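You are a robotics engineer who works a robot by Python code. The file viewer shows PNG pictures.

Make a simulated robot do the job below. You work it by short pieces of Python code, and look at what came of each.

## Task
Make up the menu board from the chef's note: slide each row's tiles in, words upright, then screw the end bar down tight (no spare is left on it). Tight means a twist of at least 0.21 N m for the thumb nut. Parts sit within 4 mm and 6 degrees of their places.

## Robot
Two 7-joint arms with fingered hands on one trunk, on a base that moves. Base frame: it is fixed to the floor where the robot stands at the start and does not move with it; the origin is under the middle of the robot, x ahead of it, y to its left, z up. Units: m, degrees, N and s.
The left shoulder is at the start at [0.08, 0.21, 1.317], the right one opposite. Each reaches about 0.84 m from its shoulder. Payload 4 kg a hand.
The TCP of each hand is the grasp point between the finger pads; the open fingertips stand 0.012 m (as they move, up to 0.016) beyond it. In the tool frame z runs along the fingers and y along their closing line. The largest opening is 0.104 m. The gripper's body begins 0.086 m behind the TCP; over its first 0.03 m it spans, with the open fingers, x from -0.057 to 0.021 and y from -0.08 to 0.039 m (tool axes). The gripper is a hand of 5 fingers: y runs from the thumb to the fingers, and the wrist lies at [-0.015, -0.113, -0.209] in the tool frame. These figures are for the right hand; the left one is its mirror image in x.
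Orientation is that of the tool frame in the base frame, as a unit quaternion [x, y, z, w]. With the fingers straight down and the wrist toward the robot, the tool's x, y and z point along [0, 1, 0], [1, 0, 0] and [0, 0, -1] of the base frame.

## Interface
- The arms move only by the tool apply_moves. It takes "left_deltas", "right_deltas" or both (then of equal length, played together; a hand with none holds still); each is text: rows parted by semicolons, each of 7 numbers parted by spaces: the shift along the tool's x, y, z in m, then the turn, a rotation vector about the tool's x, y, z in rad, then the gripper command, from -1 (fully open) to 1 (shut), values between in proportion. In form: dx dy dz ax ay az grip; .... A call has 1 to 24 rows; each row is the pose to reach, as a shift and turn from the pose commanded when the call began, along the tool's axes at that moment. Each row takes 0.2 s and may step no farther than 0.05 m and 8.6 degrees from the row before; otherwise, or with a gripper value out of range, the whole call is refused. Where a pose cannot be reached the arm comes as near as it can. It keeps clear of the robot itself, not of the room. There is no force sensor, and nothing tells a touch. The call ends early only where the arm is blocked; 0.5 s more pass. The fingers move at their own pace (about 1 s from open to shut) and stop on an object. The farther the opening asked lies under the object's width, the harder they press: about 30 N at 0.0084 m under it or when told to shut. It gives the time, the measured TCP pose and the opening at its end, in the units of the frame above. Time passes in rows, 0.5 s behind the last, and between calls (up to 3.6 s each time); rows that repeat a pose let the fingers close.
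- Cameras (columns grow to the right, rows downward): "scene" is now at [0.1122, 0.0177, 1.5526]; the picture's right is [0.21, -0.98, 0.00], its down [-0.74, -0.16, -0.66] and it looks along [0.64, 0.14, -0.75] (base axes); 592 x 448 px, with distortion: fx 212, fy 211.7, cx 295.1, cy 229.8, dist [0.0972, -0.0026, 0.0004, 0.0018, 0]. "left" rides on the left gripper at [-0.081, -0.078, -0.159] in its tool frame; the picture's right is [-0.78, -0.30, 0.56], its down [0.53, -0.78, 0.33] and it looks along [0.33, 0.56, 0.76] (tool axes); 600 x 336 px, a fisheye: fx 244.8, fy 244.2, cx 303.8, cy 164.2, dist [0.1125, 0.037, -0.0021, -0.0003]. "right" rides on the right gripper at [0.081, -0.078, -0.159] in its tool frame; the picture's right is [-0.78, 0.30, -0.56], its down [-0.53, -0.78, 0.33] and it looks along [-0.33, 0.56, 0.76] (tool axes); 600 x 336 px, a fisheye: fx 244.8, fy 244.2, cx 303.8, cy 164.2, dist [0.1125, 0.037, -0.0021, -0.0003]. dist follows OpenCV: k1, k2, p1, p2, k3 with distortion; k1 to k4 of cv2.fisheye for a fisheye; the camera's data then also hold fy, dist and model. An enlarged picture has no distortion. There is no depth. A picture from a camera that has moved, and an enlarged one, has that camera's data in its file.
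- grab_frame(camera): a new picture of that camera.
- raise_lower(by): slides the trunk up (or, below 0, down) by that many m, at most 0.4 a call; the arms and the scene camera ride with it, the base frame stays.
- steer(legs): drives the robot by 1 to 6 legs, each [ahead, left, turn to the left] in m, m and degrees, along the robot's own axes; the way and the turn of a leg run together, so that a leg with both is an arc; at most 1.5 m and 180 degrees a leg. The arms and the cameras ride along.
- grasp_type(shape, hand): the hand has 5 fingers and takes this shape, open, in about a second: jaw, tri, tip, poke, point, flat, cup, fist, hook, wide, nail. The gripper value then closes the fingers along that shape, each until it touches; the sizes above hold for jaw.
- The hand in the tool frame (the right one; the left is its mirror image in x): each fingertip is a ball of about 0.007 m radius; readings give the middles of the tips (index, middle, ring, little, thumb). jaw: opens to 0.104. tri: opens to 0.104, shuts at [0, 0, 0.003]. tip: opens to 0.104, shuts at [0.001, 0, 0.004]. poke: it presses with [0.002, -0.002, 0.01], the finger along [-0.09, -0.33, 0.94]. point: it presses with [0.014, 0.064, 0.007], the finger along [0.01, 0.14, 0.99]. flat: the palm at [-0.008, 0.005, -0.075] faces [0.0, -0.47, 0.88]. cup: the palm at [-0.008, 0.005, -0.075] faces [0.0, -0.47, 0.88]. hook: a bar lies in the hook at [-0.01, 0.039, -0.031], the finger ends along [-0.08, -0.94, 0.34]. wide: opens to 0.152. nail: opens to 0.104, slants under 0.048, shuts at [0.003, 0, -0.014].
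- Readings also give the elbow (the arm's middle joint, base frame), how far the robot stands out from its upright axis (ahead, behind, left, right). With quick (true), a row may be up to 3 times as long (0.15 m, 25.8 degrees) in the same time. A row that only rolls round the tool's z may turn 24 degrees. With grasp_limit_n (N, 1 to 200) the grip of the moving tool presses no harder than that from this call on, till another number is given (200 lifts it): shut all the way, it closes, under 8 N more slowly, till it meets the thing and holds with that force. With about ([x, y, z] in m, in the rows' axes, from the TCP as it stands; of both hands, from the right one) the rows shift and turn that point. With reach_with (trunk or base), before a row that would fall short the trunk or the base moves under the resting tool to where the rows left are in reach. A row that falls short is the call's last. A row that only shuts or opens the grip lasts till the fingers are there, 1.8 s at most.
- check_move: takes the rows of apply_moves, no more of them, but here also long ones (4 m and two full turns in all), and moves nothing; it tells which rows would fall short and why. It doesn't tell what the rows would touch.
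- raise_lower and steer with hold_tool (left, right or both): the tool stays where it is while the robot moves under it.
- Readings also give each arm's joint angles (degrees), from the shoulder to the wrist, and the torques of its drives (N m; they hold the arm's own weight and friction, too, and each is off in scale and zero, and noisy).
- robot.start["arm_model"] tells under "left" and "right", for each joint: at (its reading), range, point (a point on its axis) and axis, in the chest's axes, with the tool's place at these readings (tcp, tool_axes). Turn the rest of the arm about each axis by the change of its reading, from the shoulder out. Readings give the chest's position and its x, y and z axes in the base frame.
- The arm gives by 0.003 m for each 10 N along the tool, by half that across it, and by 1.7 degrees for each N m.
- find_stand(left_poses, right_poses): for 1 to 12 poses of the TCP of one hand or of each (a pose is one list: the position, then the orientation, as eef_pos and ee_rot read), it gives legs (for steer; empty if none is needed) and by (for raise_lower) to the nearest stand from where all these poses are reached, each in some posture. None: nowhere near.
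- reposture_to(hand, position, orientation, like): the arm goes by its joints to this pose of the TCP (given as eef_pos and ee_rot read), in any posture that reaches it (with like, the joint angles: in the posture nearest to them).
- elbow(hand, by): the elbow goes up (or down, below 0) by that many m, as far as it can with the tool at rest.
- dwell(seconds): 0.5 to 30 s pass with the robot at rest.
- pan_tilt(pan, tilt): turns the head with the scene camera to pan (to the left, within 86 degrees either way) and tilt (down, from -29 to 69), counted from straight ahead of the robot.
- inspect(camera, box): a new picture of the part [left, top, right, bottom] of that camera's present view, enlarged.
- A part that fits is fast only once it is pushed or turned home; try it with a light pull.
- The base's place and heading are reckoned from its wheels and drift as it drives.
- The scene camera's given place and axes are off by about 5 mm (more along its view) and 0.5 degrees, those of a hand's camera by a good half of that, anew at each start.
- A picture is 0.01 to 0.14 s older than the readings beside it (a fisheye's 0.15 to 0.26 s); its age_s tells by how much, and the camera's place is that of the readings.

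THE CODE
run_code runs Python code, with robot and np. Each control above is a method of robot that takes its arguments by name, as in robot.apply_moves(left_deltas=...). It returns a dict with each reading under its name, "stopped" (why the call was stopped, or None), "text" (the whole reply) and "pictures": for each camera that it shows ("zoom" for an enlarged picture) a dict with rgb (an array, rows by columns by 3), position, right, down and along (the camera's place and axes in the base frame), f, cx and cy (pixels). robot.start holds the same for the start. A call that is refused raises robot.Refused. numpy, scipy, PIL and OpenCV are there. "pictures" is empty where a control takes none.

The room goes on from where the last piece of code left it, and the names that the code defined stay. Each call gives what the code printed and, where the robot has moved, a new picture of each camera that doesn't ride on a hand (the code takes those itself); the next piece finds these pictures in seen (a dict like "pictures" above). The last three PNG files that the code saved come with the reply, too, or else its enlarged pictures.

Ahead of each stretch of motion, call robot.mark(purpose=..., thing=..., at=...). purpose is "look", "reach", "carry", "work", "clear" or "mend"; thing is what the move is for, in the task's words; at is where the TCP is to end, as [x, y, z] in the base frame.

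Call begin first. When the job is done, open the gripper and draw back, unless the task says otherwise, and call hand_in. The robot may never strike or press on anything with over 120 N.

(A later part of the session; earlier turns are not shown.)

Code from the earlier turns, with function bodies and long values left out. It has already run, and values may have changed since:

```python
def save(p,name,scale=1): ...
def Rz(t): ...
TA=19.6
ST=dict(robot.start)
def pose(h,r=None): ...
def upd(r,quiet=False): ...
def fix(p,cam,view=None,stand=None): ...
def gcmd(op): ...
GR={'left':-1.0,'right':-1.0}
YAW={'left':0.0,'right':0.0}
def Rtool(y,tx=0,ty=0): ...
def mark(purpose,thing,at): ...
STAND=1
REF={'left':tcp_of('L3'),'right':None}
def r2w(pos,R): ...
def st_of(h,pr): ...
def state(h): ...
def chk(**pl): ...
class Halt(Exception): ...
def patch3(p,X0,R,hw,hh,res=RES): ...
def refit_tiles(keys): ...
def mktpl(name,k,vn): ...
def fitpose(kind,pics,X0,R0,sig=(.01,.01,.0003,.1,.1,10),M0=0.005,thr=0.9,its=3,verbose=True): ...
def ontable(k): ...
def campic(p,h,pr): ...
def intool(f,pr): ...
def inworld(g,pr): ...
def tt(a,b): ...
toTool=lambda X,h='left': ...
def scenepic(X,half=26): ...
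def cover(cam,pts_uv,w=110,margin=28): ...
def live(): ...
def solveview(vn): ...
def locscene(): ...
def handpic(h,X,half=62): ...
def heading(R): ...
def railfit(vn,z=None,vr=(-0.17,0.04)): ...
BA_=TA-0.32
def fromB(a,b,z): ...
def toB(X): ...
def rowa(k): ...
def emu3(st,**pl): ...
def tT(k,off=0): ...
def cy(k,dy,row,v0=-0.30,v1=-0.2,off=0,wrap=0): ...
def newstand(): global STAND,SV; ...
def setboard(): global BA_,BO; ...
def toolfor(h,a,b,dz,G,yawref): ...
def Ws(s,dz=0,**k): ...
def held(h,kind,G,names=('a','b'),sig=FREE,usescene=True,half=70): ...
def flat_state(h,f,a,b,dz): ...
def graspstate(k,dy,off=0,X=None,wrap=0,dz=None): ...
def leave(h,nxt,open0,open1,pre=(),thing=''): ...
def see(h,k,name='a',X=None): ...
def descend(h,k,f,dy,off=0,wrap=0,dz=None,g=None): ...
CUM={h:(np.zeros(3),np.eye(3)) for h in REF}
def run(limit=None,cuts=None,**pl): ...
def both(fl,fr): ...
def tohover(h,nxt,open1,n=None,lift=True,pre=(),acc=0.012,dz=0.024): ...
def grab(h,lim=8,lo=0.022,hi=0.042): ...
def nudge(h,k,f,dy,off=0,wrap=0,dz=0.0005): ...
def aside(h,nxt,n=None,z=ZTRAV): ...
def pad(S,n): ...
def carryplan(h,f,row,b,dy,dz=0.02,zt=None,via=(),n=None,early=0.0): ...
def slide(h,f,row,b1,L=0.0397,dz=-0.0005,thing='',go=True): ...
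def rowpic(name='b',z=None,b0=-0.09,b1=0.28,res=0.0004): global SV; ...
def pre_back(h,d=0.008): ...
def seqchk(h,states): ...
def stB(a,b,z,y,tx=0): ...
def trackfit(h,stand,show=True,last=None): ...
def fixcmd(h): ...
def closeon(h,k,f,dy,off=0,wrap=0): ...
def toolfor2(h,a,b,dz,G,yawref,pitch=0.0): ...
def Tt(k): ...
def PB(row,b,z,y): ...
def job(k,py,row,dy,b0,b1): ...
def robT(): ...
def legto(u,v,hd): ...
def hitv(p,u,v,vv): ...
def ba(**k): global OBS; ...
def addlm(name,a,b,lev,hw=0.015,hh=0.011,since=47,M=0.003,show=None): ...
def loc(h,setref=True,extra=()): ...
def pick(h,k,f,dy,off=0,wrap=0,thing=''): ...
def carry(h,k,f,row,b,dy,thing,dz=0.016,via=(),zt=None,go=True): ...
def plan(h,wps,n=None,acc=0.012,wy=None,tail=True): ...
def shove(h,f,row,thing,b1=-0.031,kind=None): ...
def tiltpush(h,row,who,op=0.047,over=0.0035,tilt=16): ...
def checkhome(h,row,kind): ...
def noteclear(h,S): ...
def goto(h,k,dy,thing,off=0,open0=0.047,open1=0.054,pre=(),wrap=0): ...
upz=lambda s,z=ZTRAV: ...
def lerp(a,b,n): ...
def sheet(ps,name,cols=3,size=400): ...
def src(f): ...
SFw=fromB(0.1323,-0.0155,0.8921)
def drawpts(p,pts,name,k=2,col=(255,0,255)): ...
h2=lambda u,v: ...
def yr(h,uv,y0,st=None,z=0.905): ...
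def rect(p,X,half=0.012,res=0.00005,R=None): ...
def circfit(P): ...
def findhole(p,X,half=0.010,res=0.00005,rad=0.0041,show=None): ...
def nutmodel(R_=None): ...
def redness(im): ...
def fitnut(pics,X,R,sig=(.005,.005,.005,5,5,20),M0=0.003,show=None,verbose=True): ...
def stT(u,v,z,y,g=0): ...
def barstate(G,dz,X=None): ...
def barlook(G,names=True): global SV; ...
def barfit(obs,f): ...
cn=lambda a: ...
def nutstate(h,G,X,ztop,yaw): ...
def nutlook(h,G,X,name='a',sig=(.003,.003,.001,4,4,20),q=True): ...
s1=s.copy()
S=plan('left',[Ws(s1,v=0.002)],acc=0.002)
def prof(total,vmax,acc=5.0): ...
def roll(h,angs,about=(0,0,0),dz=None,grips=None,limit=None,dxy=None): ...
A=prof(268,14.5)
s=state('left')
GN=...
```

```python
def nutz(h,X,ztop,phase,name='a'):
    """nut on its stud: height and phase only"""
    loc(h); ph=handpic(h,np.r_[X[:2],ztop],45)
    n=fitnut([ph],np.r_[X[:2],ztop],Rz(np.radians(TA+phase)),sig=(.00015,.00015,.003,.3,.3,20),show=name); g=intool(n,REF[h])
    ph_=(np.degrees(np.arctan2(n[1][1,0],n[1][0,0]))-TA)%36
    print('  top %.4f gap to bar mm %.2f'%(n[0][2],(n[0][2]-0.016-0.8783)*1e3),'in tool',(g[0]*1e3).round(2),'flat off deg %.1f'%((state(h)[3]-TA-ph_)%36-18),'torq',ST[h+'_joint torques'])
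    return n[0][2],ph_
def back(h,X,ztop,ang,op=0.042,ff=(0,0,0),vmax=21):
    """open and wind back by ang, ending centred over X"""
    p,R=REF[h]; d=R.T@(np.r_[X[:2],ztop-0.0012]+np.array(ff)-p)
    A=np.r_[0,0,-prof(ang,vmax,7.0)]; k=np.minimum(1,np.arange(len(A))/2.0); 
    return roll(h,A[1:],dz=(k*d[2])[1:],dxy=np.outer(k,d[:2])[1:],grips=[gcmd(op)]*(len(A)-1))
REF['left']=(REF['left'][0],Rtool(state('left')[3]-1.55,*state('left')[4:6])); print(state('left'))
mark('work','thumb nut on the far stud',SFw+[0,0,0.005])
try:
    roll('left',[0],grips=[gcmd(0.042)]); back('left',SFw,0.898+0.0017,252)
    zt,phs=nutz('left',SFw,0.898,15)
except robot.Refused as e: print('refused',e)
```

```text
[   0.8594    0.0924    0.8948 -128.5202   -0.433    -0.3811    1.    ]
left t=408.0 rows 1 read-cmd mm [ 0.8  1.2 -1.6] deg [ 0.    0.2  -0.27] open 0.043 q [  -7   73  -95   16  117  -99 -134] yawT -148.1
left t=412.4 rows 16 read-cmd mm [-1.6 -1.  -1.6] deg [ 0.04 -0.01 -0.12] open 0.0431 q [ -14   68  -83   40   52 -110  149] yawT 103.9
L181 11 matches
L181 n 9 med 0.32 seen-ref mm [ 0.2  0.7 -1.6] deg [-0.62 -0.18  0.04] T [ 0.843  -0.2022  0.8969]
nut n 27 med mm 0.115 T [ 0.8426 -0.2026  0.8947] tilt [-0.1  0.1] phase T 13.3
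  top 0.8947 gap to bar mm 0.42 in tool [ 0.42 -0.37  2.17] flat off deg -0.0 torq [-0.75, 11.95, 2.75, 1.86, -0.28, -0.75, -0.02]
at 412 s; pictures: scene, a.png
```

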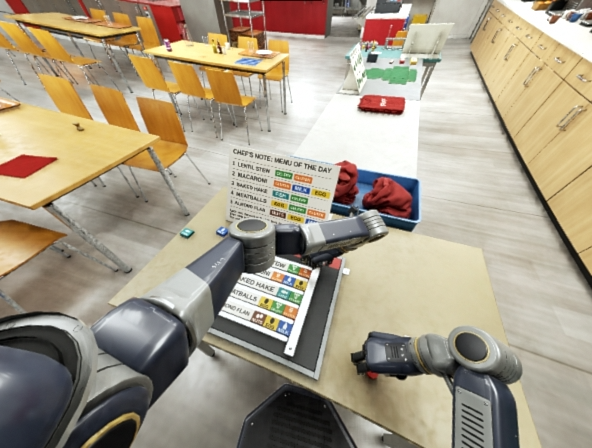

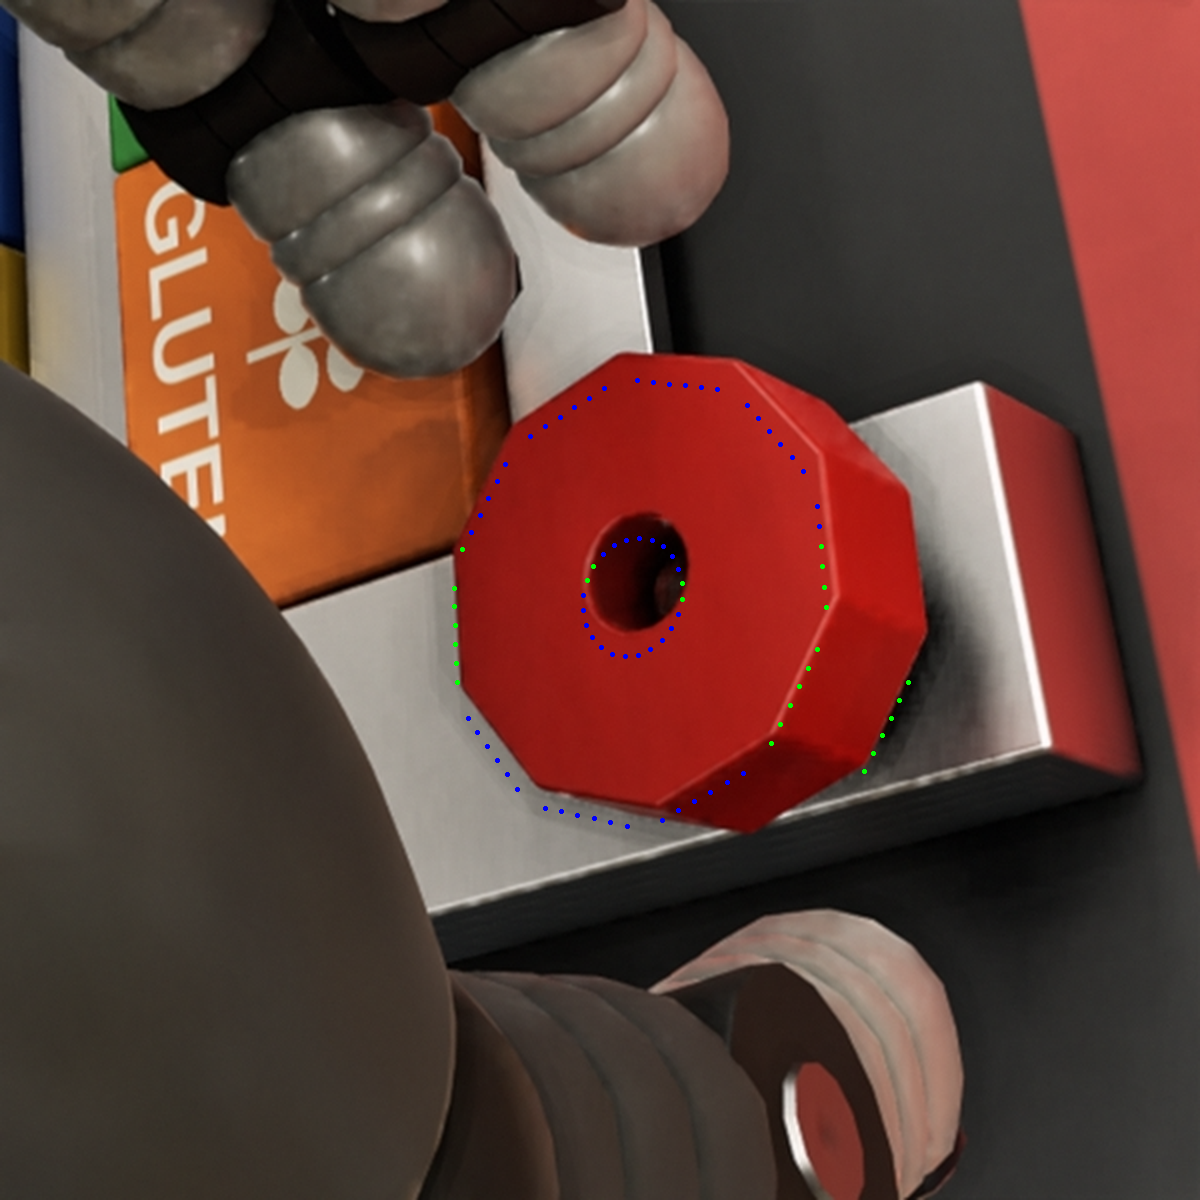

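```python
ph=handpic('left',SFw,50); print(ph.get('age_s'))
n=fitnut([ph],np.r_[SFw[:2],0.897],Rz(np.radians(TA+14)),sig=(.003,.003,.003,1,1,20),show='a'); print(intool(n,REF['left'])[0]*1e3,(toB(n[0])-toB(SFw))*1e3)
cn=lambda a:[fromB(a,-0.015+k*0.01175,z) for k in(-1,1) for z in (0.8643,0.8783)]
drawpts(ph,cn(0.1477)+[SFw],'b')
SV=locscene(); ps=fix(scenepic(SFw,16),'scene',SV,STAND); save(ps,'c.png',2)
```

```text
0.189
nut n 101 med mm 0.063 T [ 0.845  -0.2022  0.8977] tilt [ 0.5 -0. ] phase T 15.2
[-1.9473 -0.5402 -0.8483] [2.4302 0.5128 5.6176]
S182 13 matches
S182 0.09545660152233959 [ 0.001   0.     -0.0007 -0.0001 -0.0022  0.0001]
at 412 s; pictures: a.png, b.png, c.png
```

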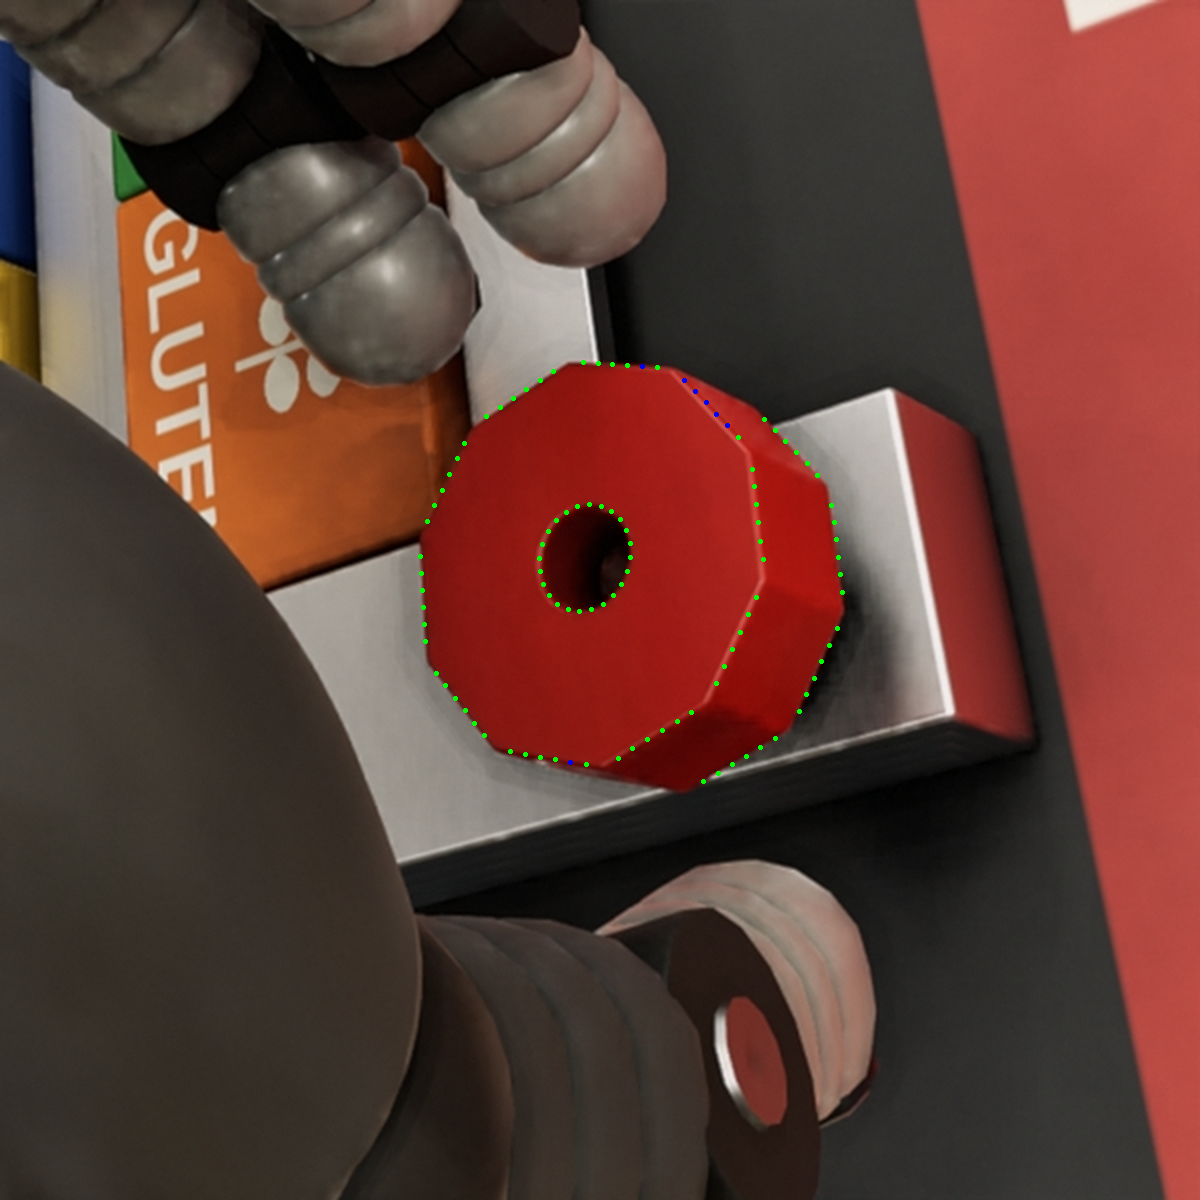

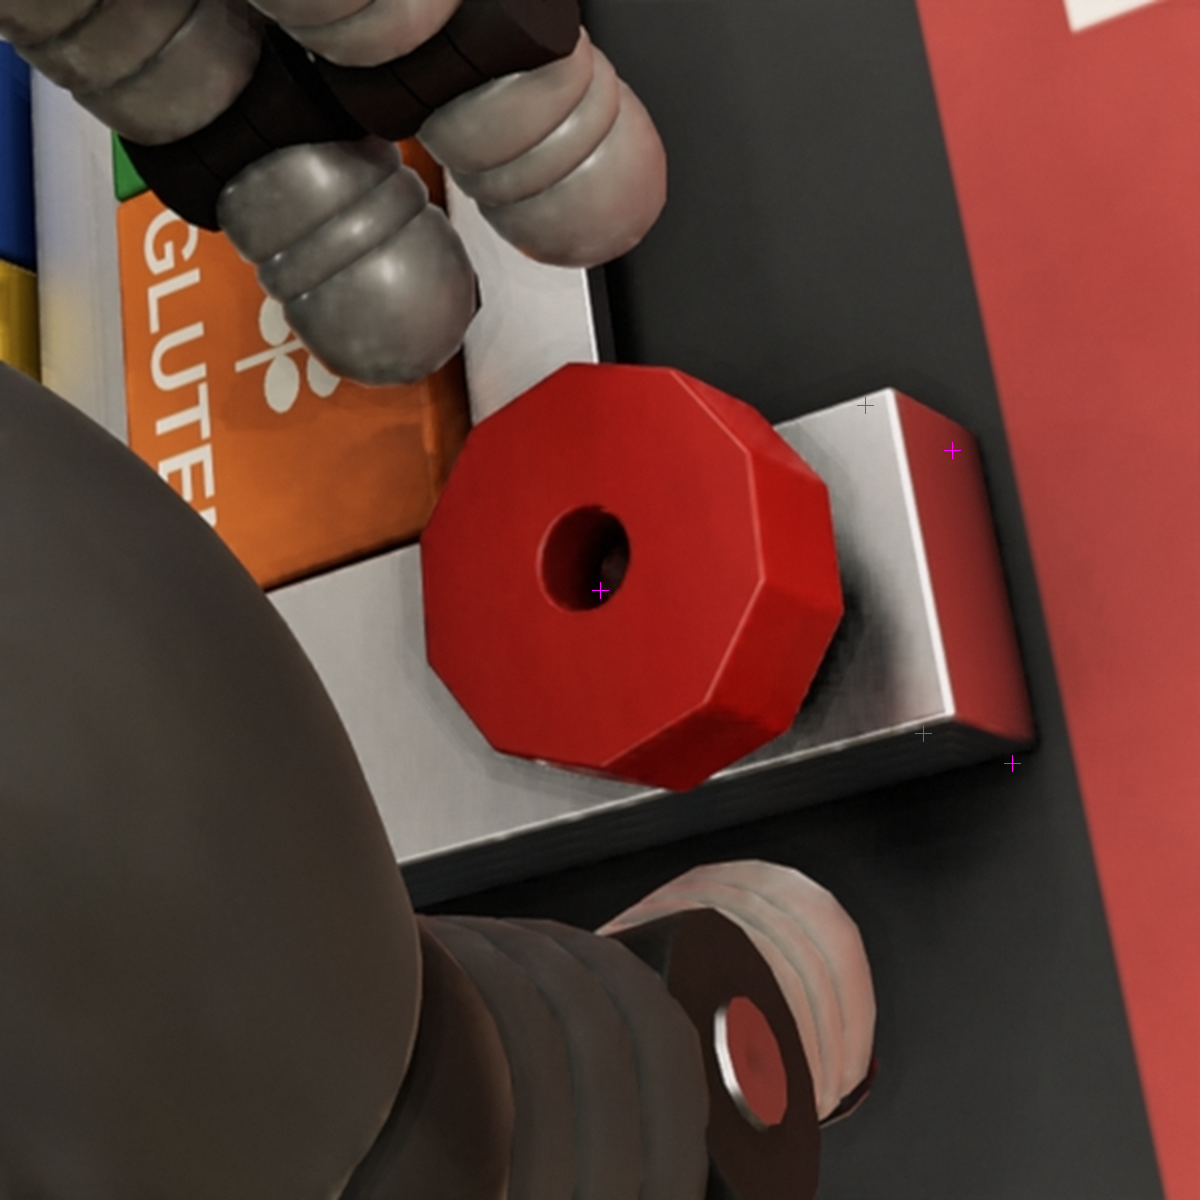

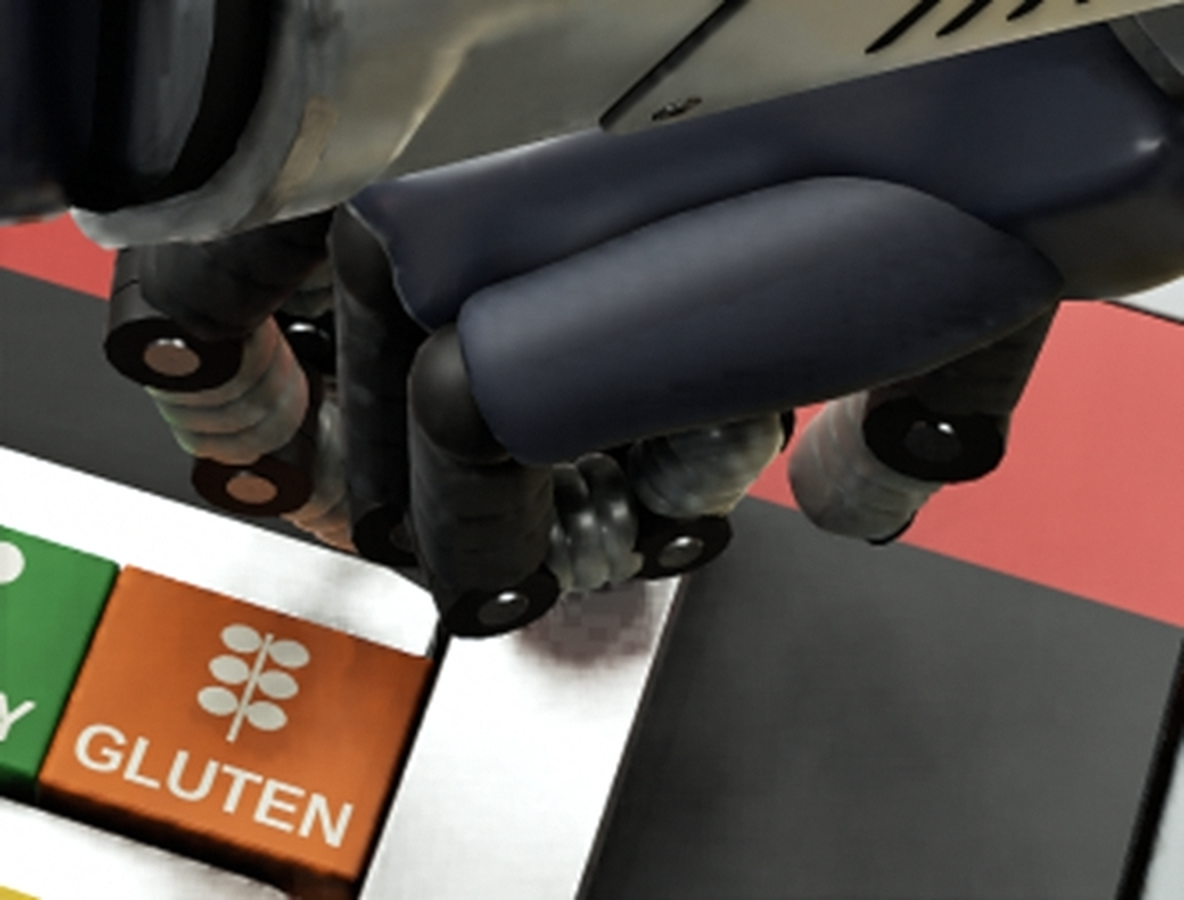

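```python
REF['left']=(REF['left'][0]-Rz(np.radians(BA_))@np.array([0.00243,0.0005,0]),REF['left'][1])
roll('left',[0,0,0,0],dxy=np.array([[-0.0019,-0.0003]]*4),dz=[0.0003]*4,grips=[gcmd(0.034),1,1,1],limit=12)
zt,phs=nutz('left',SFw,0.8977,15)
print(np.array(ST['left_fingertips'])[[0,1,4]].tolist())
```

```text
left t=414.5 rows 4 read-cmd mm [ 3.1  1.1 -0.2] deg [ 0.66  0.06 -0.19] open 0.0215 q [ -14   68  -83   39   52 -110  149] yawT 103.9
L183 12 matches
L183 n 12 med 0.03 seen-ref mm [ 1.9 -0.3 -0.4] deg [ 0.6   0.04 -0.19] T [ 0.8441 -0.2034  0.8962]
nut n 95 med mm 0.091 T [ 0.8427 -0.2028  0.8976] tilt [ 0.  -0.2] phase T 12.8
  top 0.8976 gap to bar mm 3.26 in tool [ 1.23  0.95 -1.33] flat off deg 1.1 torq [0.31, 11.95, 2.12, 2.08, -0.34, -1.15, -0.09]
[[-0.0092, 0.0162, 0.0041], [0.0092, 0.0173, 0.0025], [-0.0014, -0.0191, 0.0035]]
at 414 s; pictures: scene, a.png
```

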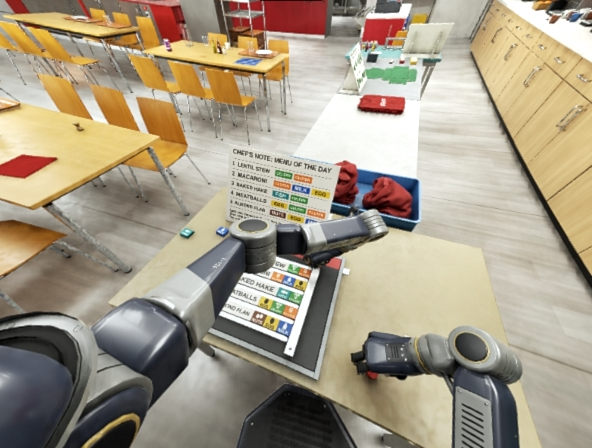

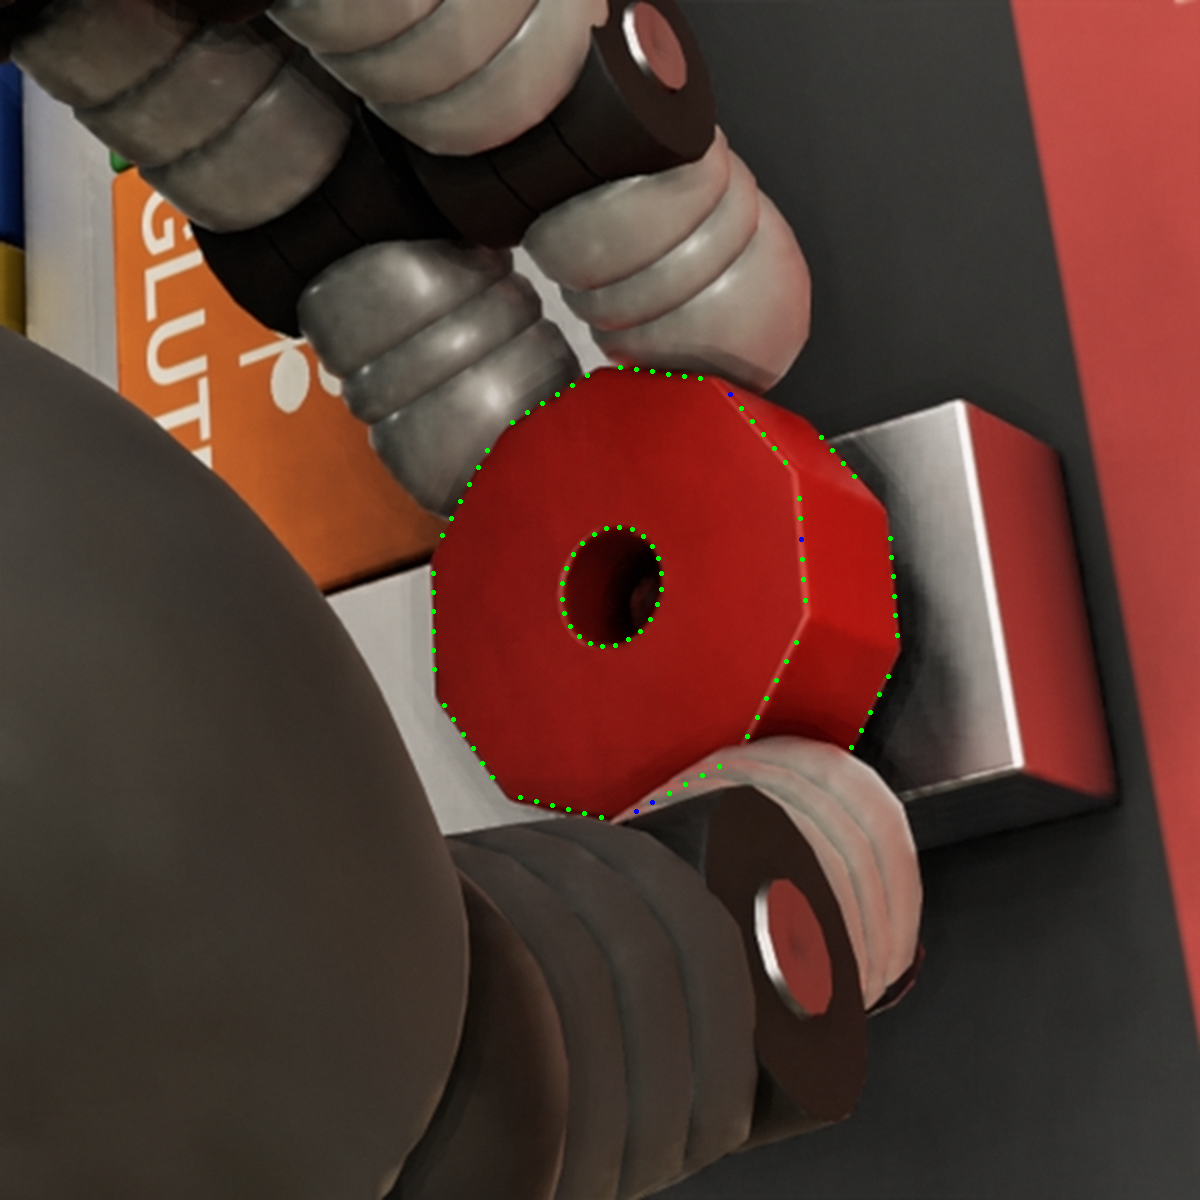

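```python
AB=(0.001,0.0005,0)
def drive(h,ang,about,dz=None,vmax=14.5,limit=None):
    A=prof(ang,vmax); return roll(h,A,about=about,dz=A/ang*(ang/360*0.001 if dz is None else dz),limit=limit)
def regrip(h,ang,about,op=0.042,dz=0.0,dxy=(0,0),limit=None):
    B=-prof(ang,21,7.0); A=np.r_[0,B,[B[-1]]*3]; k=np.minimum(1,np.arange(len(A))/4.0)
    g=[gcmd(op)]*(len(B)-1)+[gcmd(op-0.004),gcmd(op-0.008)]+[1.0]*3
    return roll(h,A,about=about,dz=k*dz,dxy=np.outer(k,dxy),grips=g,limit=limit)
drive('left',252,AB); print(ST['left_joint torques'],np.array(ST['left_fingertips'])[[0,1,4]].tolist())
ph=handpic('left',REF['left'][0],45); n=fitnut([ph],*inworld((np.array([0.001,0.0005,-0.0013]),Rz(0)@GN[1]),REF['left']),sig=(.003,.003,.002,2,2,20),show='b'); print(intool(n,REF['left'])[0]*1e3)
regrip('left',252,AB)
zt,phs=nutz('left',SFw,zt-0.0007,phs)
print(np.array(ST['left_fingertips'])[[0,1,4]].tolist())
```

```text
left t=419.3 rows 20 read-cmd mm [-0.7  2.   1. ] deg [ 0.03 -0.05 -0.03] open 0.0216 q [  -7   74  -96   16  118  -99 -134] yawT -148.1
[-1.27, 14.97, 2.42, 0.96, 0.87, -0.17, -0.1] [[-0.0092, 0.0162, 0.0041], [0.0094, 0.0173, 0.0032], [0.0002, -0.018, 0.0032]]
nut n 88 med mm 0.054 T [ 0.8432 -0.2033  0.8986] tilt [ 0.6 -2.2] phase T 13.6
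[ 1.2211  0.4985 -3.0339]
left t=425.9 rows 19 read-cmd mm [ 1.1 -0.2  1. ] deg [-0.05  0.27 -0.05] open 0.0222 q [ -14   67  -80   40   49 -111  148] yawT 103.8
L184 12 matches
L184 n 12 med 0.03 seen-ref mm [-0.7 -0.2  0.7] deg [-0.04  0.15 -0.06] T [ 0.8434 -0.2033  0.8962]
nut n 94 med mm 0.089 T [ 0.8428 -0.2027  0.8967] tilt [ 0.2 -0.1] phase T 12.7
  top 0.8967 gap to bar mm 2.40 in tool [ 0.42  0.7  -0.48] flat off deg 1.1 torq [-0.52, 12.27, 2.21, 2.5, -0.23, -0.75, -0.09]
[[-0.0092, 0.0162, 0.0041], [0.0077, 0.0169, 0.0039], [-0.0007, -0.0189, 0.0021]]
at 426 s; pictures: scene, b.png, a.png
```

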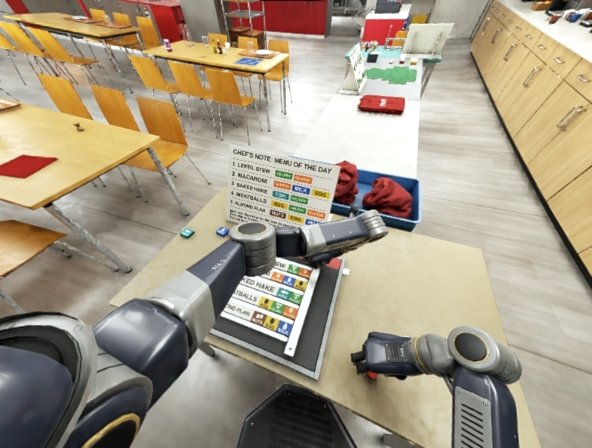

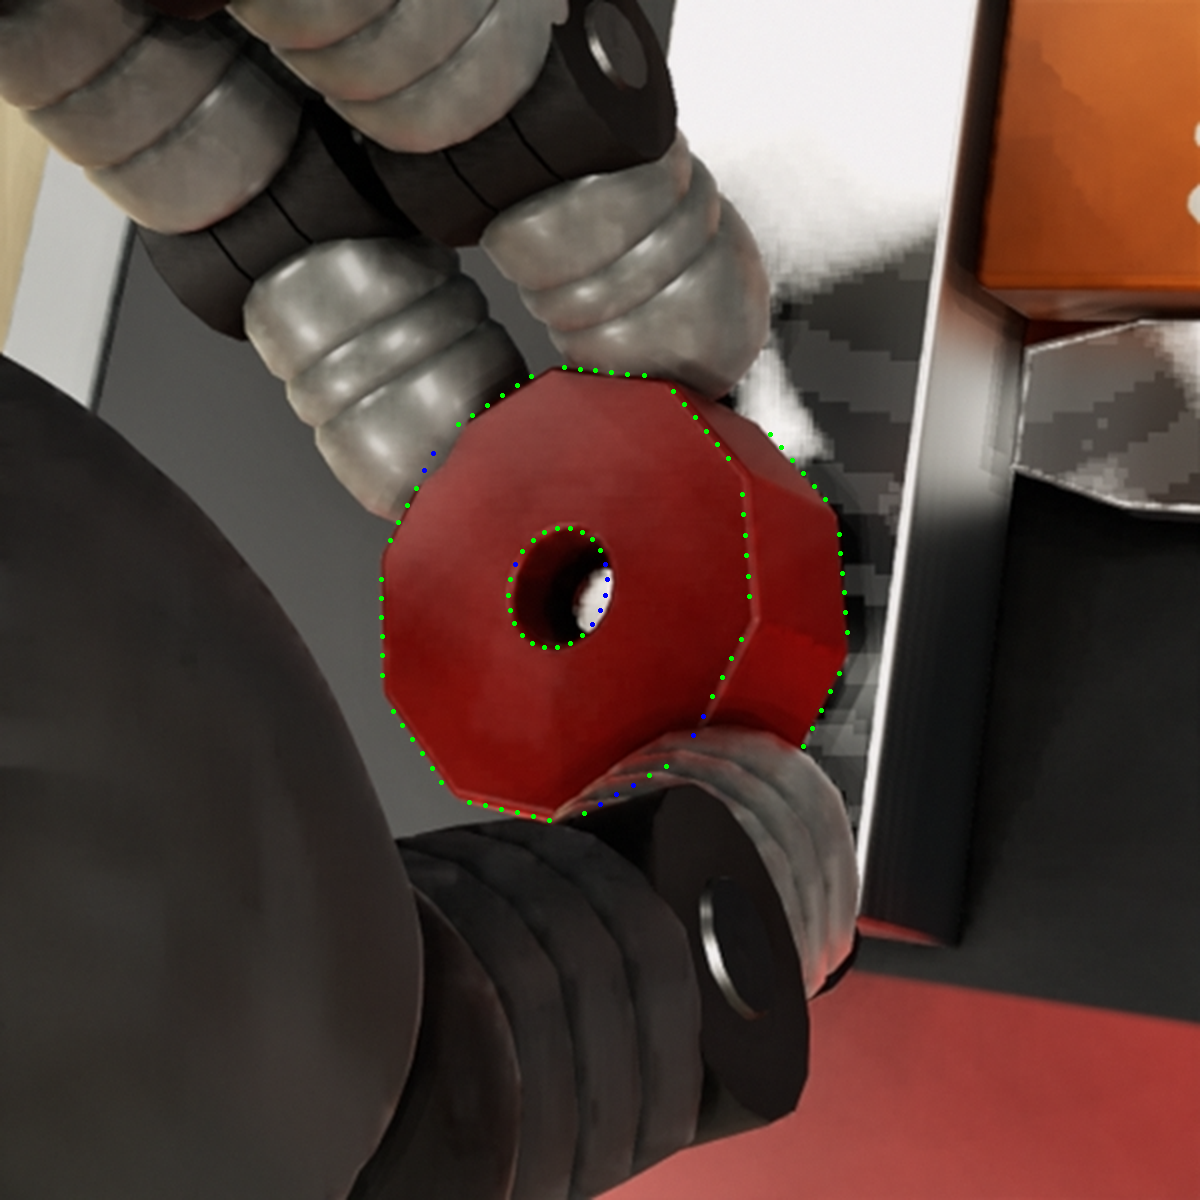

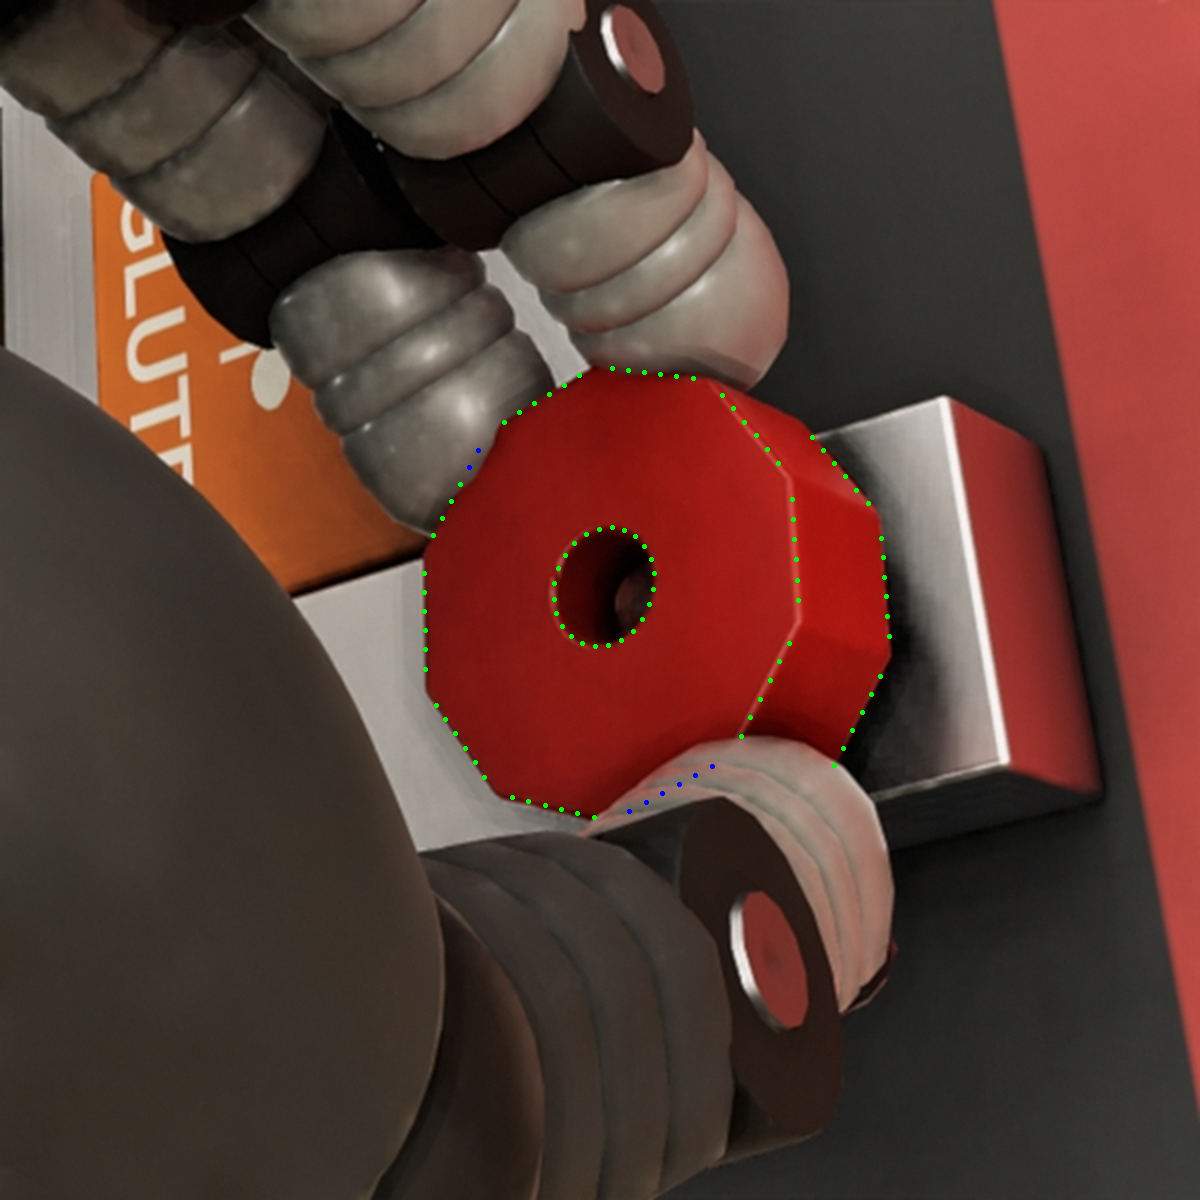

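```python
AB=(0.0007,0.0006,0); HIST=[3.26,2.40]
drive('left',252,AB,dz=0.0008); print(ST['left_joint torques'],np.array(ST['left_fingertips'])[[0,1,4]].tolist())
regrip('left',252,AB,dz=0.0003)
zt,phs=nutz('left',SFw,zt-0.0008,phs)
print(np.array(ST['left_fingertips'])[[0,1,4]].tolist())
```

```text
left t=430.7 rows 20 read-cmd mm [1.4 1.1 0.8] deg [ 0.21 -0.02  0.28] open 0.0222 q [  -7   74  -95   16  117  -99 -134] yawT -148.0
[-0.91, 13.04, 1.84, 0.13, 0.45, -0.08, -0.15] [[-0.0073, 0.0169, 0.0039], [0.01, 0.018, 0.0035], [0.0003, -0.0172, 0.0027]]
left t=437.2 rows 19 read-cmd mm [ 1.1  2.  -0. ] deg [-0.04  0.02 -0.02] open 0.0223 q [ -14   67  -80   39   48 -110  148] yawT 103.8
L185 12 matches
L185 n 12 med 0.04 seen-ref mm [ 0.   0.8 -0.6] deg [-0.05 -0.06  0.02] T [ 0.8437 -0.2026  0.8945]
nut n 92 med mm 0.079 T [ 0.8429 -0.2027  0.8961] tilt [ 0.1 -0.2] phase T 10.3
  top 0.8961 gap to bar mm 1.82 in tool [ 0.83  0.06 -1.59] flat off deg 3.5 torq [-0.78, 12.17, 2.48, 2.83, -0.15, -0.75, -0.09]
[[-0.0083, 0.0161, 0.0038], [0.0086, 0.0166, 0.0037], [-0.0001, -0.0186, 0.0033]]
at 437 s; pictures: scene, a.png
```

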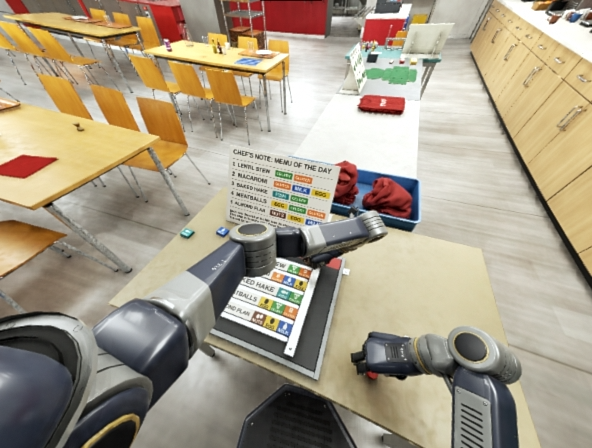

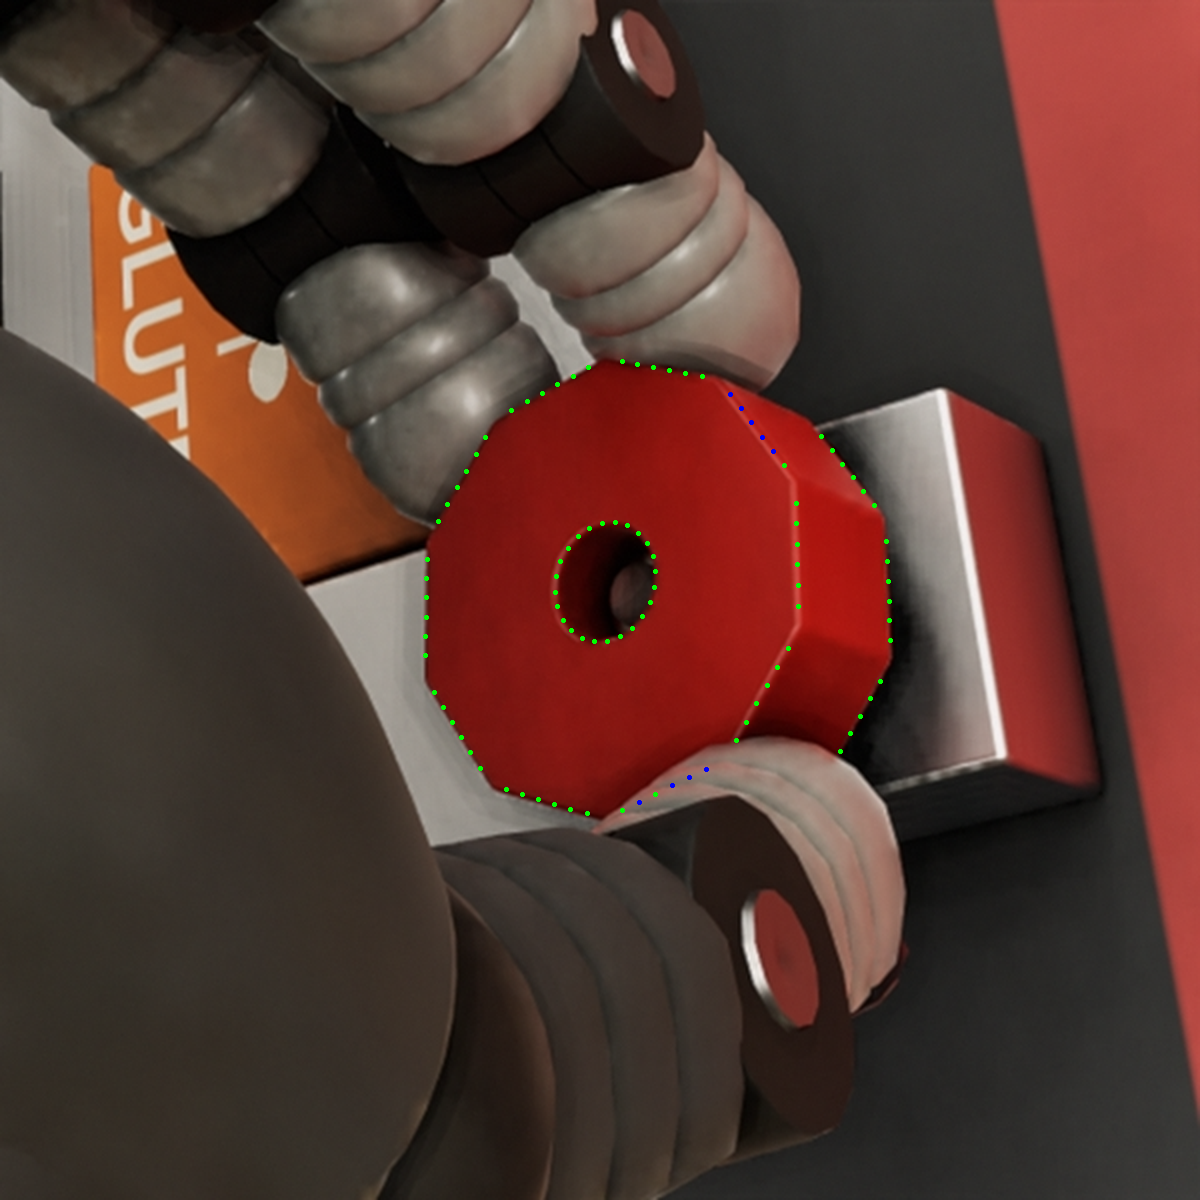

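```python
HIST.append(1.82)
drive('left',252,AB,dz=0.0006); print(ST['left_joint torques'],np.array(ST['left_fingertips'])[[0,1,4]].tolist())
regrip('left',250,AB,dz=-0.0002)
zt,phs=nutz('left',SFw,zt-0.0007,phs)
print(np.array(ST['left_fingertips'])[[0,1,4]].tolist())
```

```text
left t=441.9 rows 20 read-cmd mm [ 0.3 -0.9  0.1] deg [-0.09 -0.02  0.35] open 0.0209 q [  -8   73  -94   14  116  -99 -136] yawT -148.3
[-0.04, 14.55, 1.4, -0.36, 0.33, 0.14, -0.19] [[-0.0083, 0.0161, 0.0038], [0.0087, 0.0168, 0.0045], [-0.0007, -0.0179, 0.0021]]
left t=448.7 rows 19 read-cmd mm [1.2 1.6 0.4] deg [ 0.02 -0.31 -0.4 ] open 0.0188 q [ -14   66  -78   41   45 -111  146] yawT 101.8
L186 11 matches
L186 n 11 med 0.02 seen-ref mm [0.2 0.2 0.1] deg [ 0.01 -0.3  -0.33] T [ 0.8439 -0.2025  0.8942]
nut n 90 med mm 0.082 T [ 0.8428 -0.2027  0.8954] tilt [ 0.1 -0.2] phase T 9.5
  top 0.8954 gap to bar mm 1.13 in tool [ 1.15  0.   -1.24] flat off deg 2.3 torq [-0.25, 12.08, 2.37, 2.94, -0.22, -0.92, -0.05]
[[-0.0083, 0.0161, 0.0038], [0.0086, 0.0161, 0.0035], [-0.0009, -0.0192, 0.0033]]
at 449 s; pictures: scene, a.png
```

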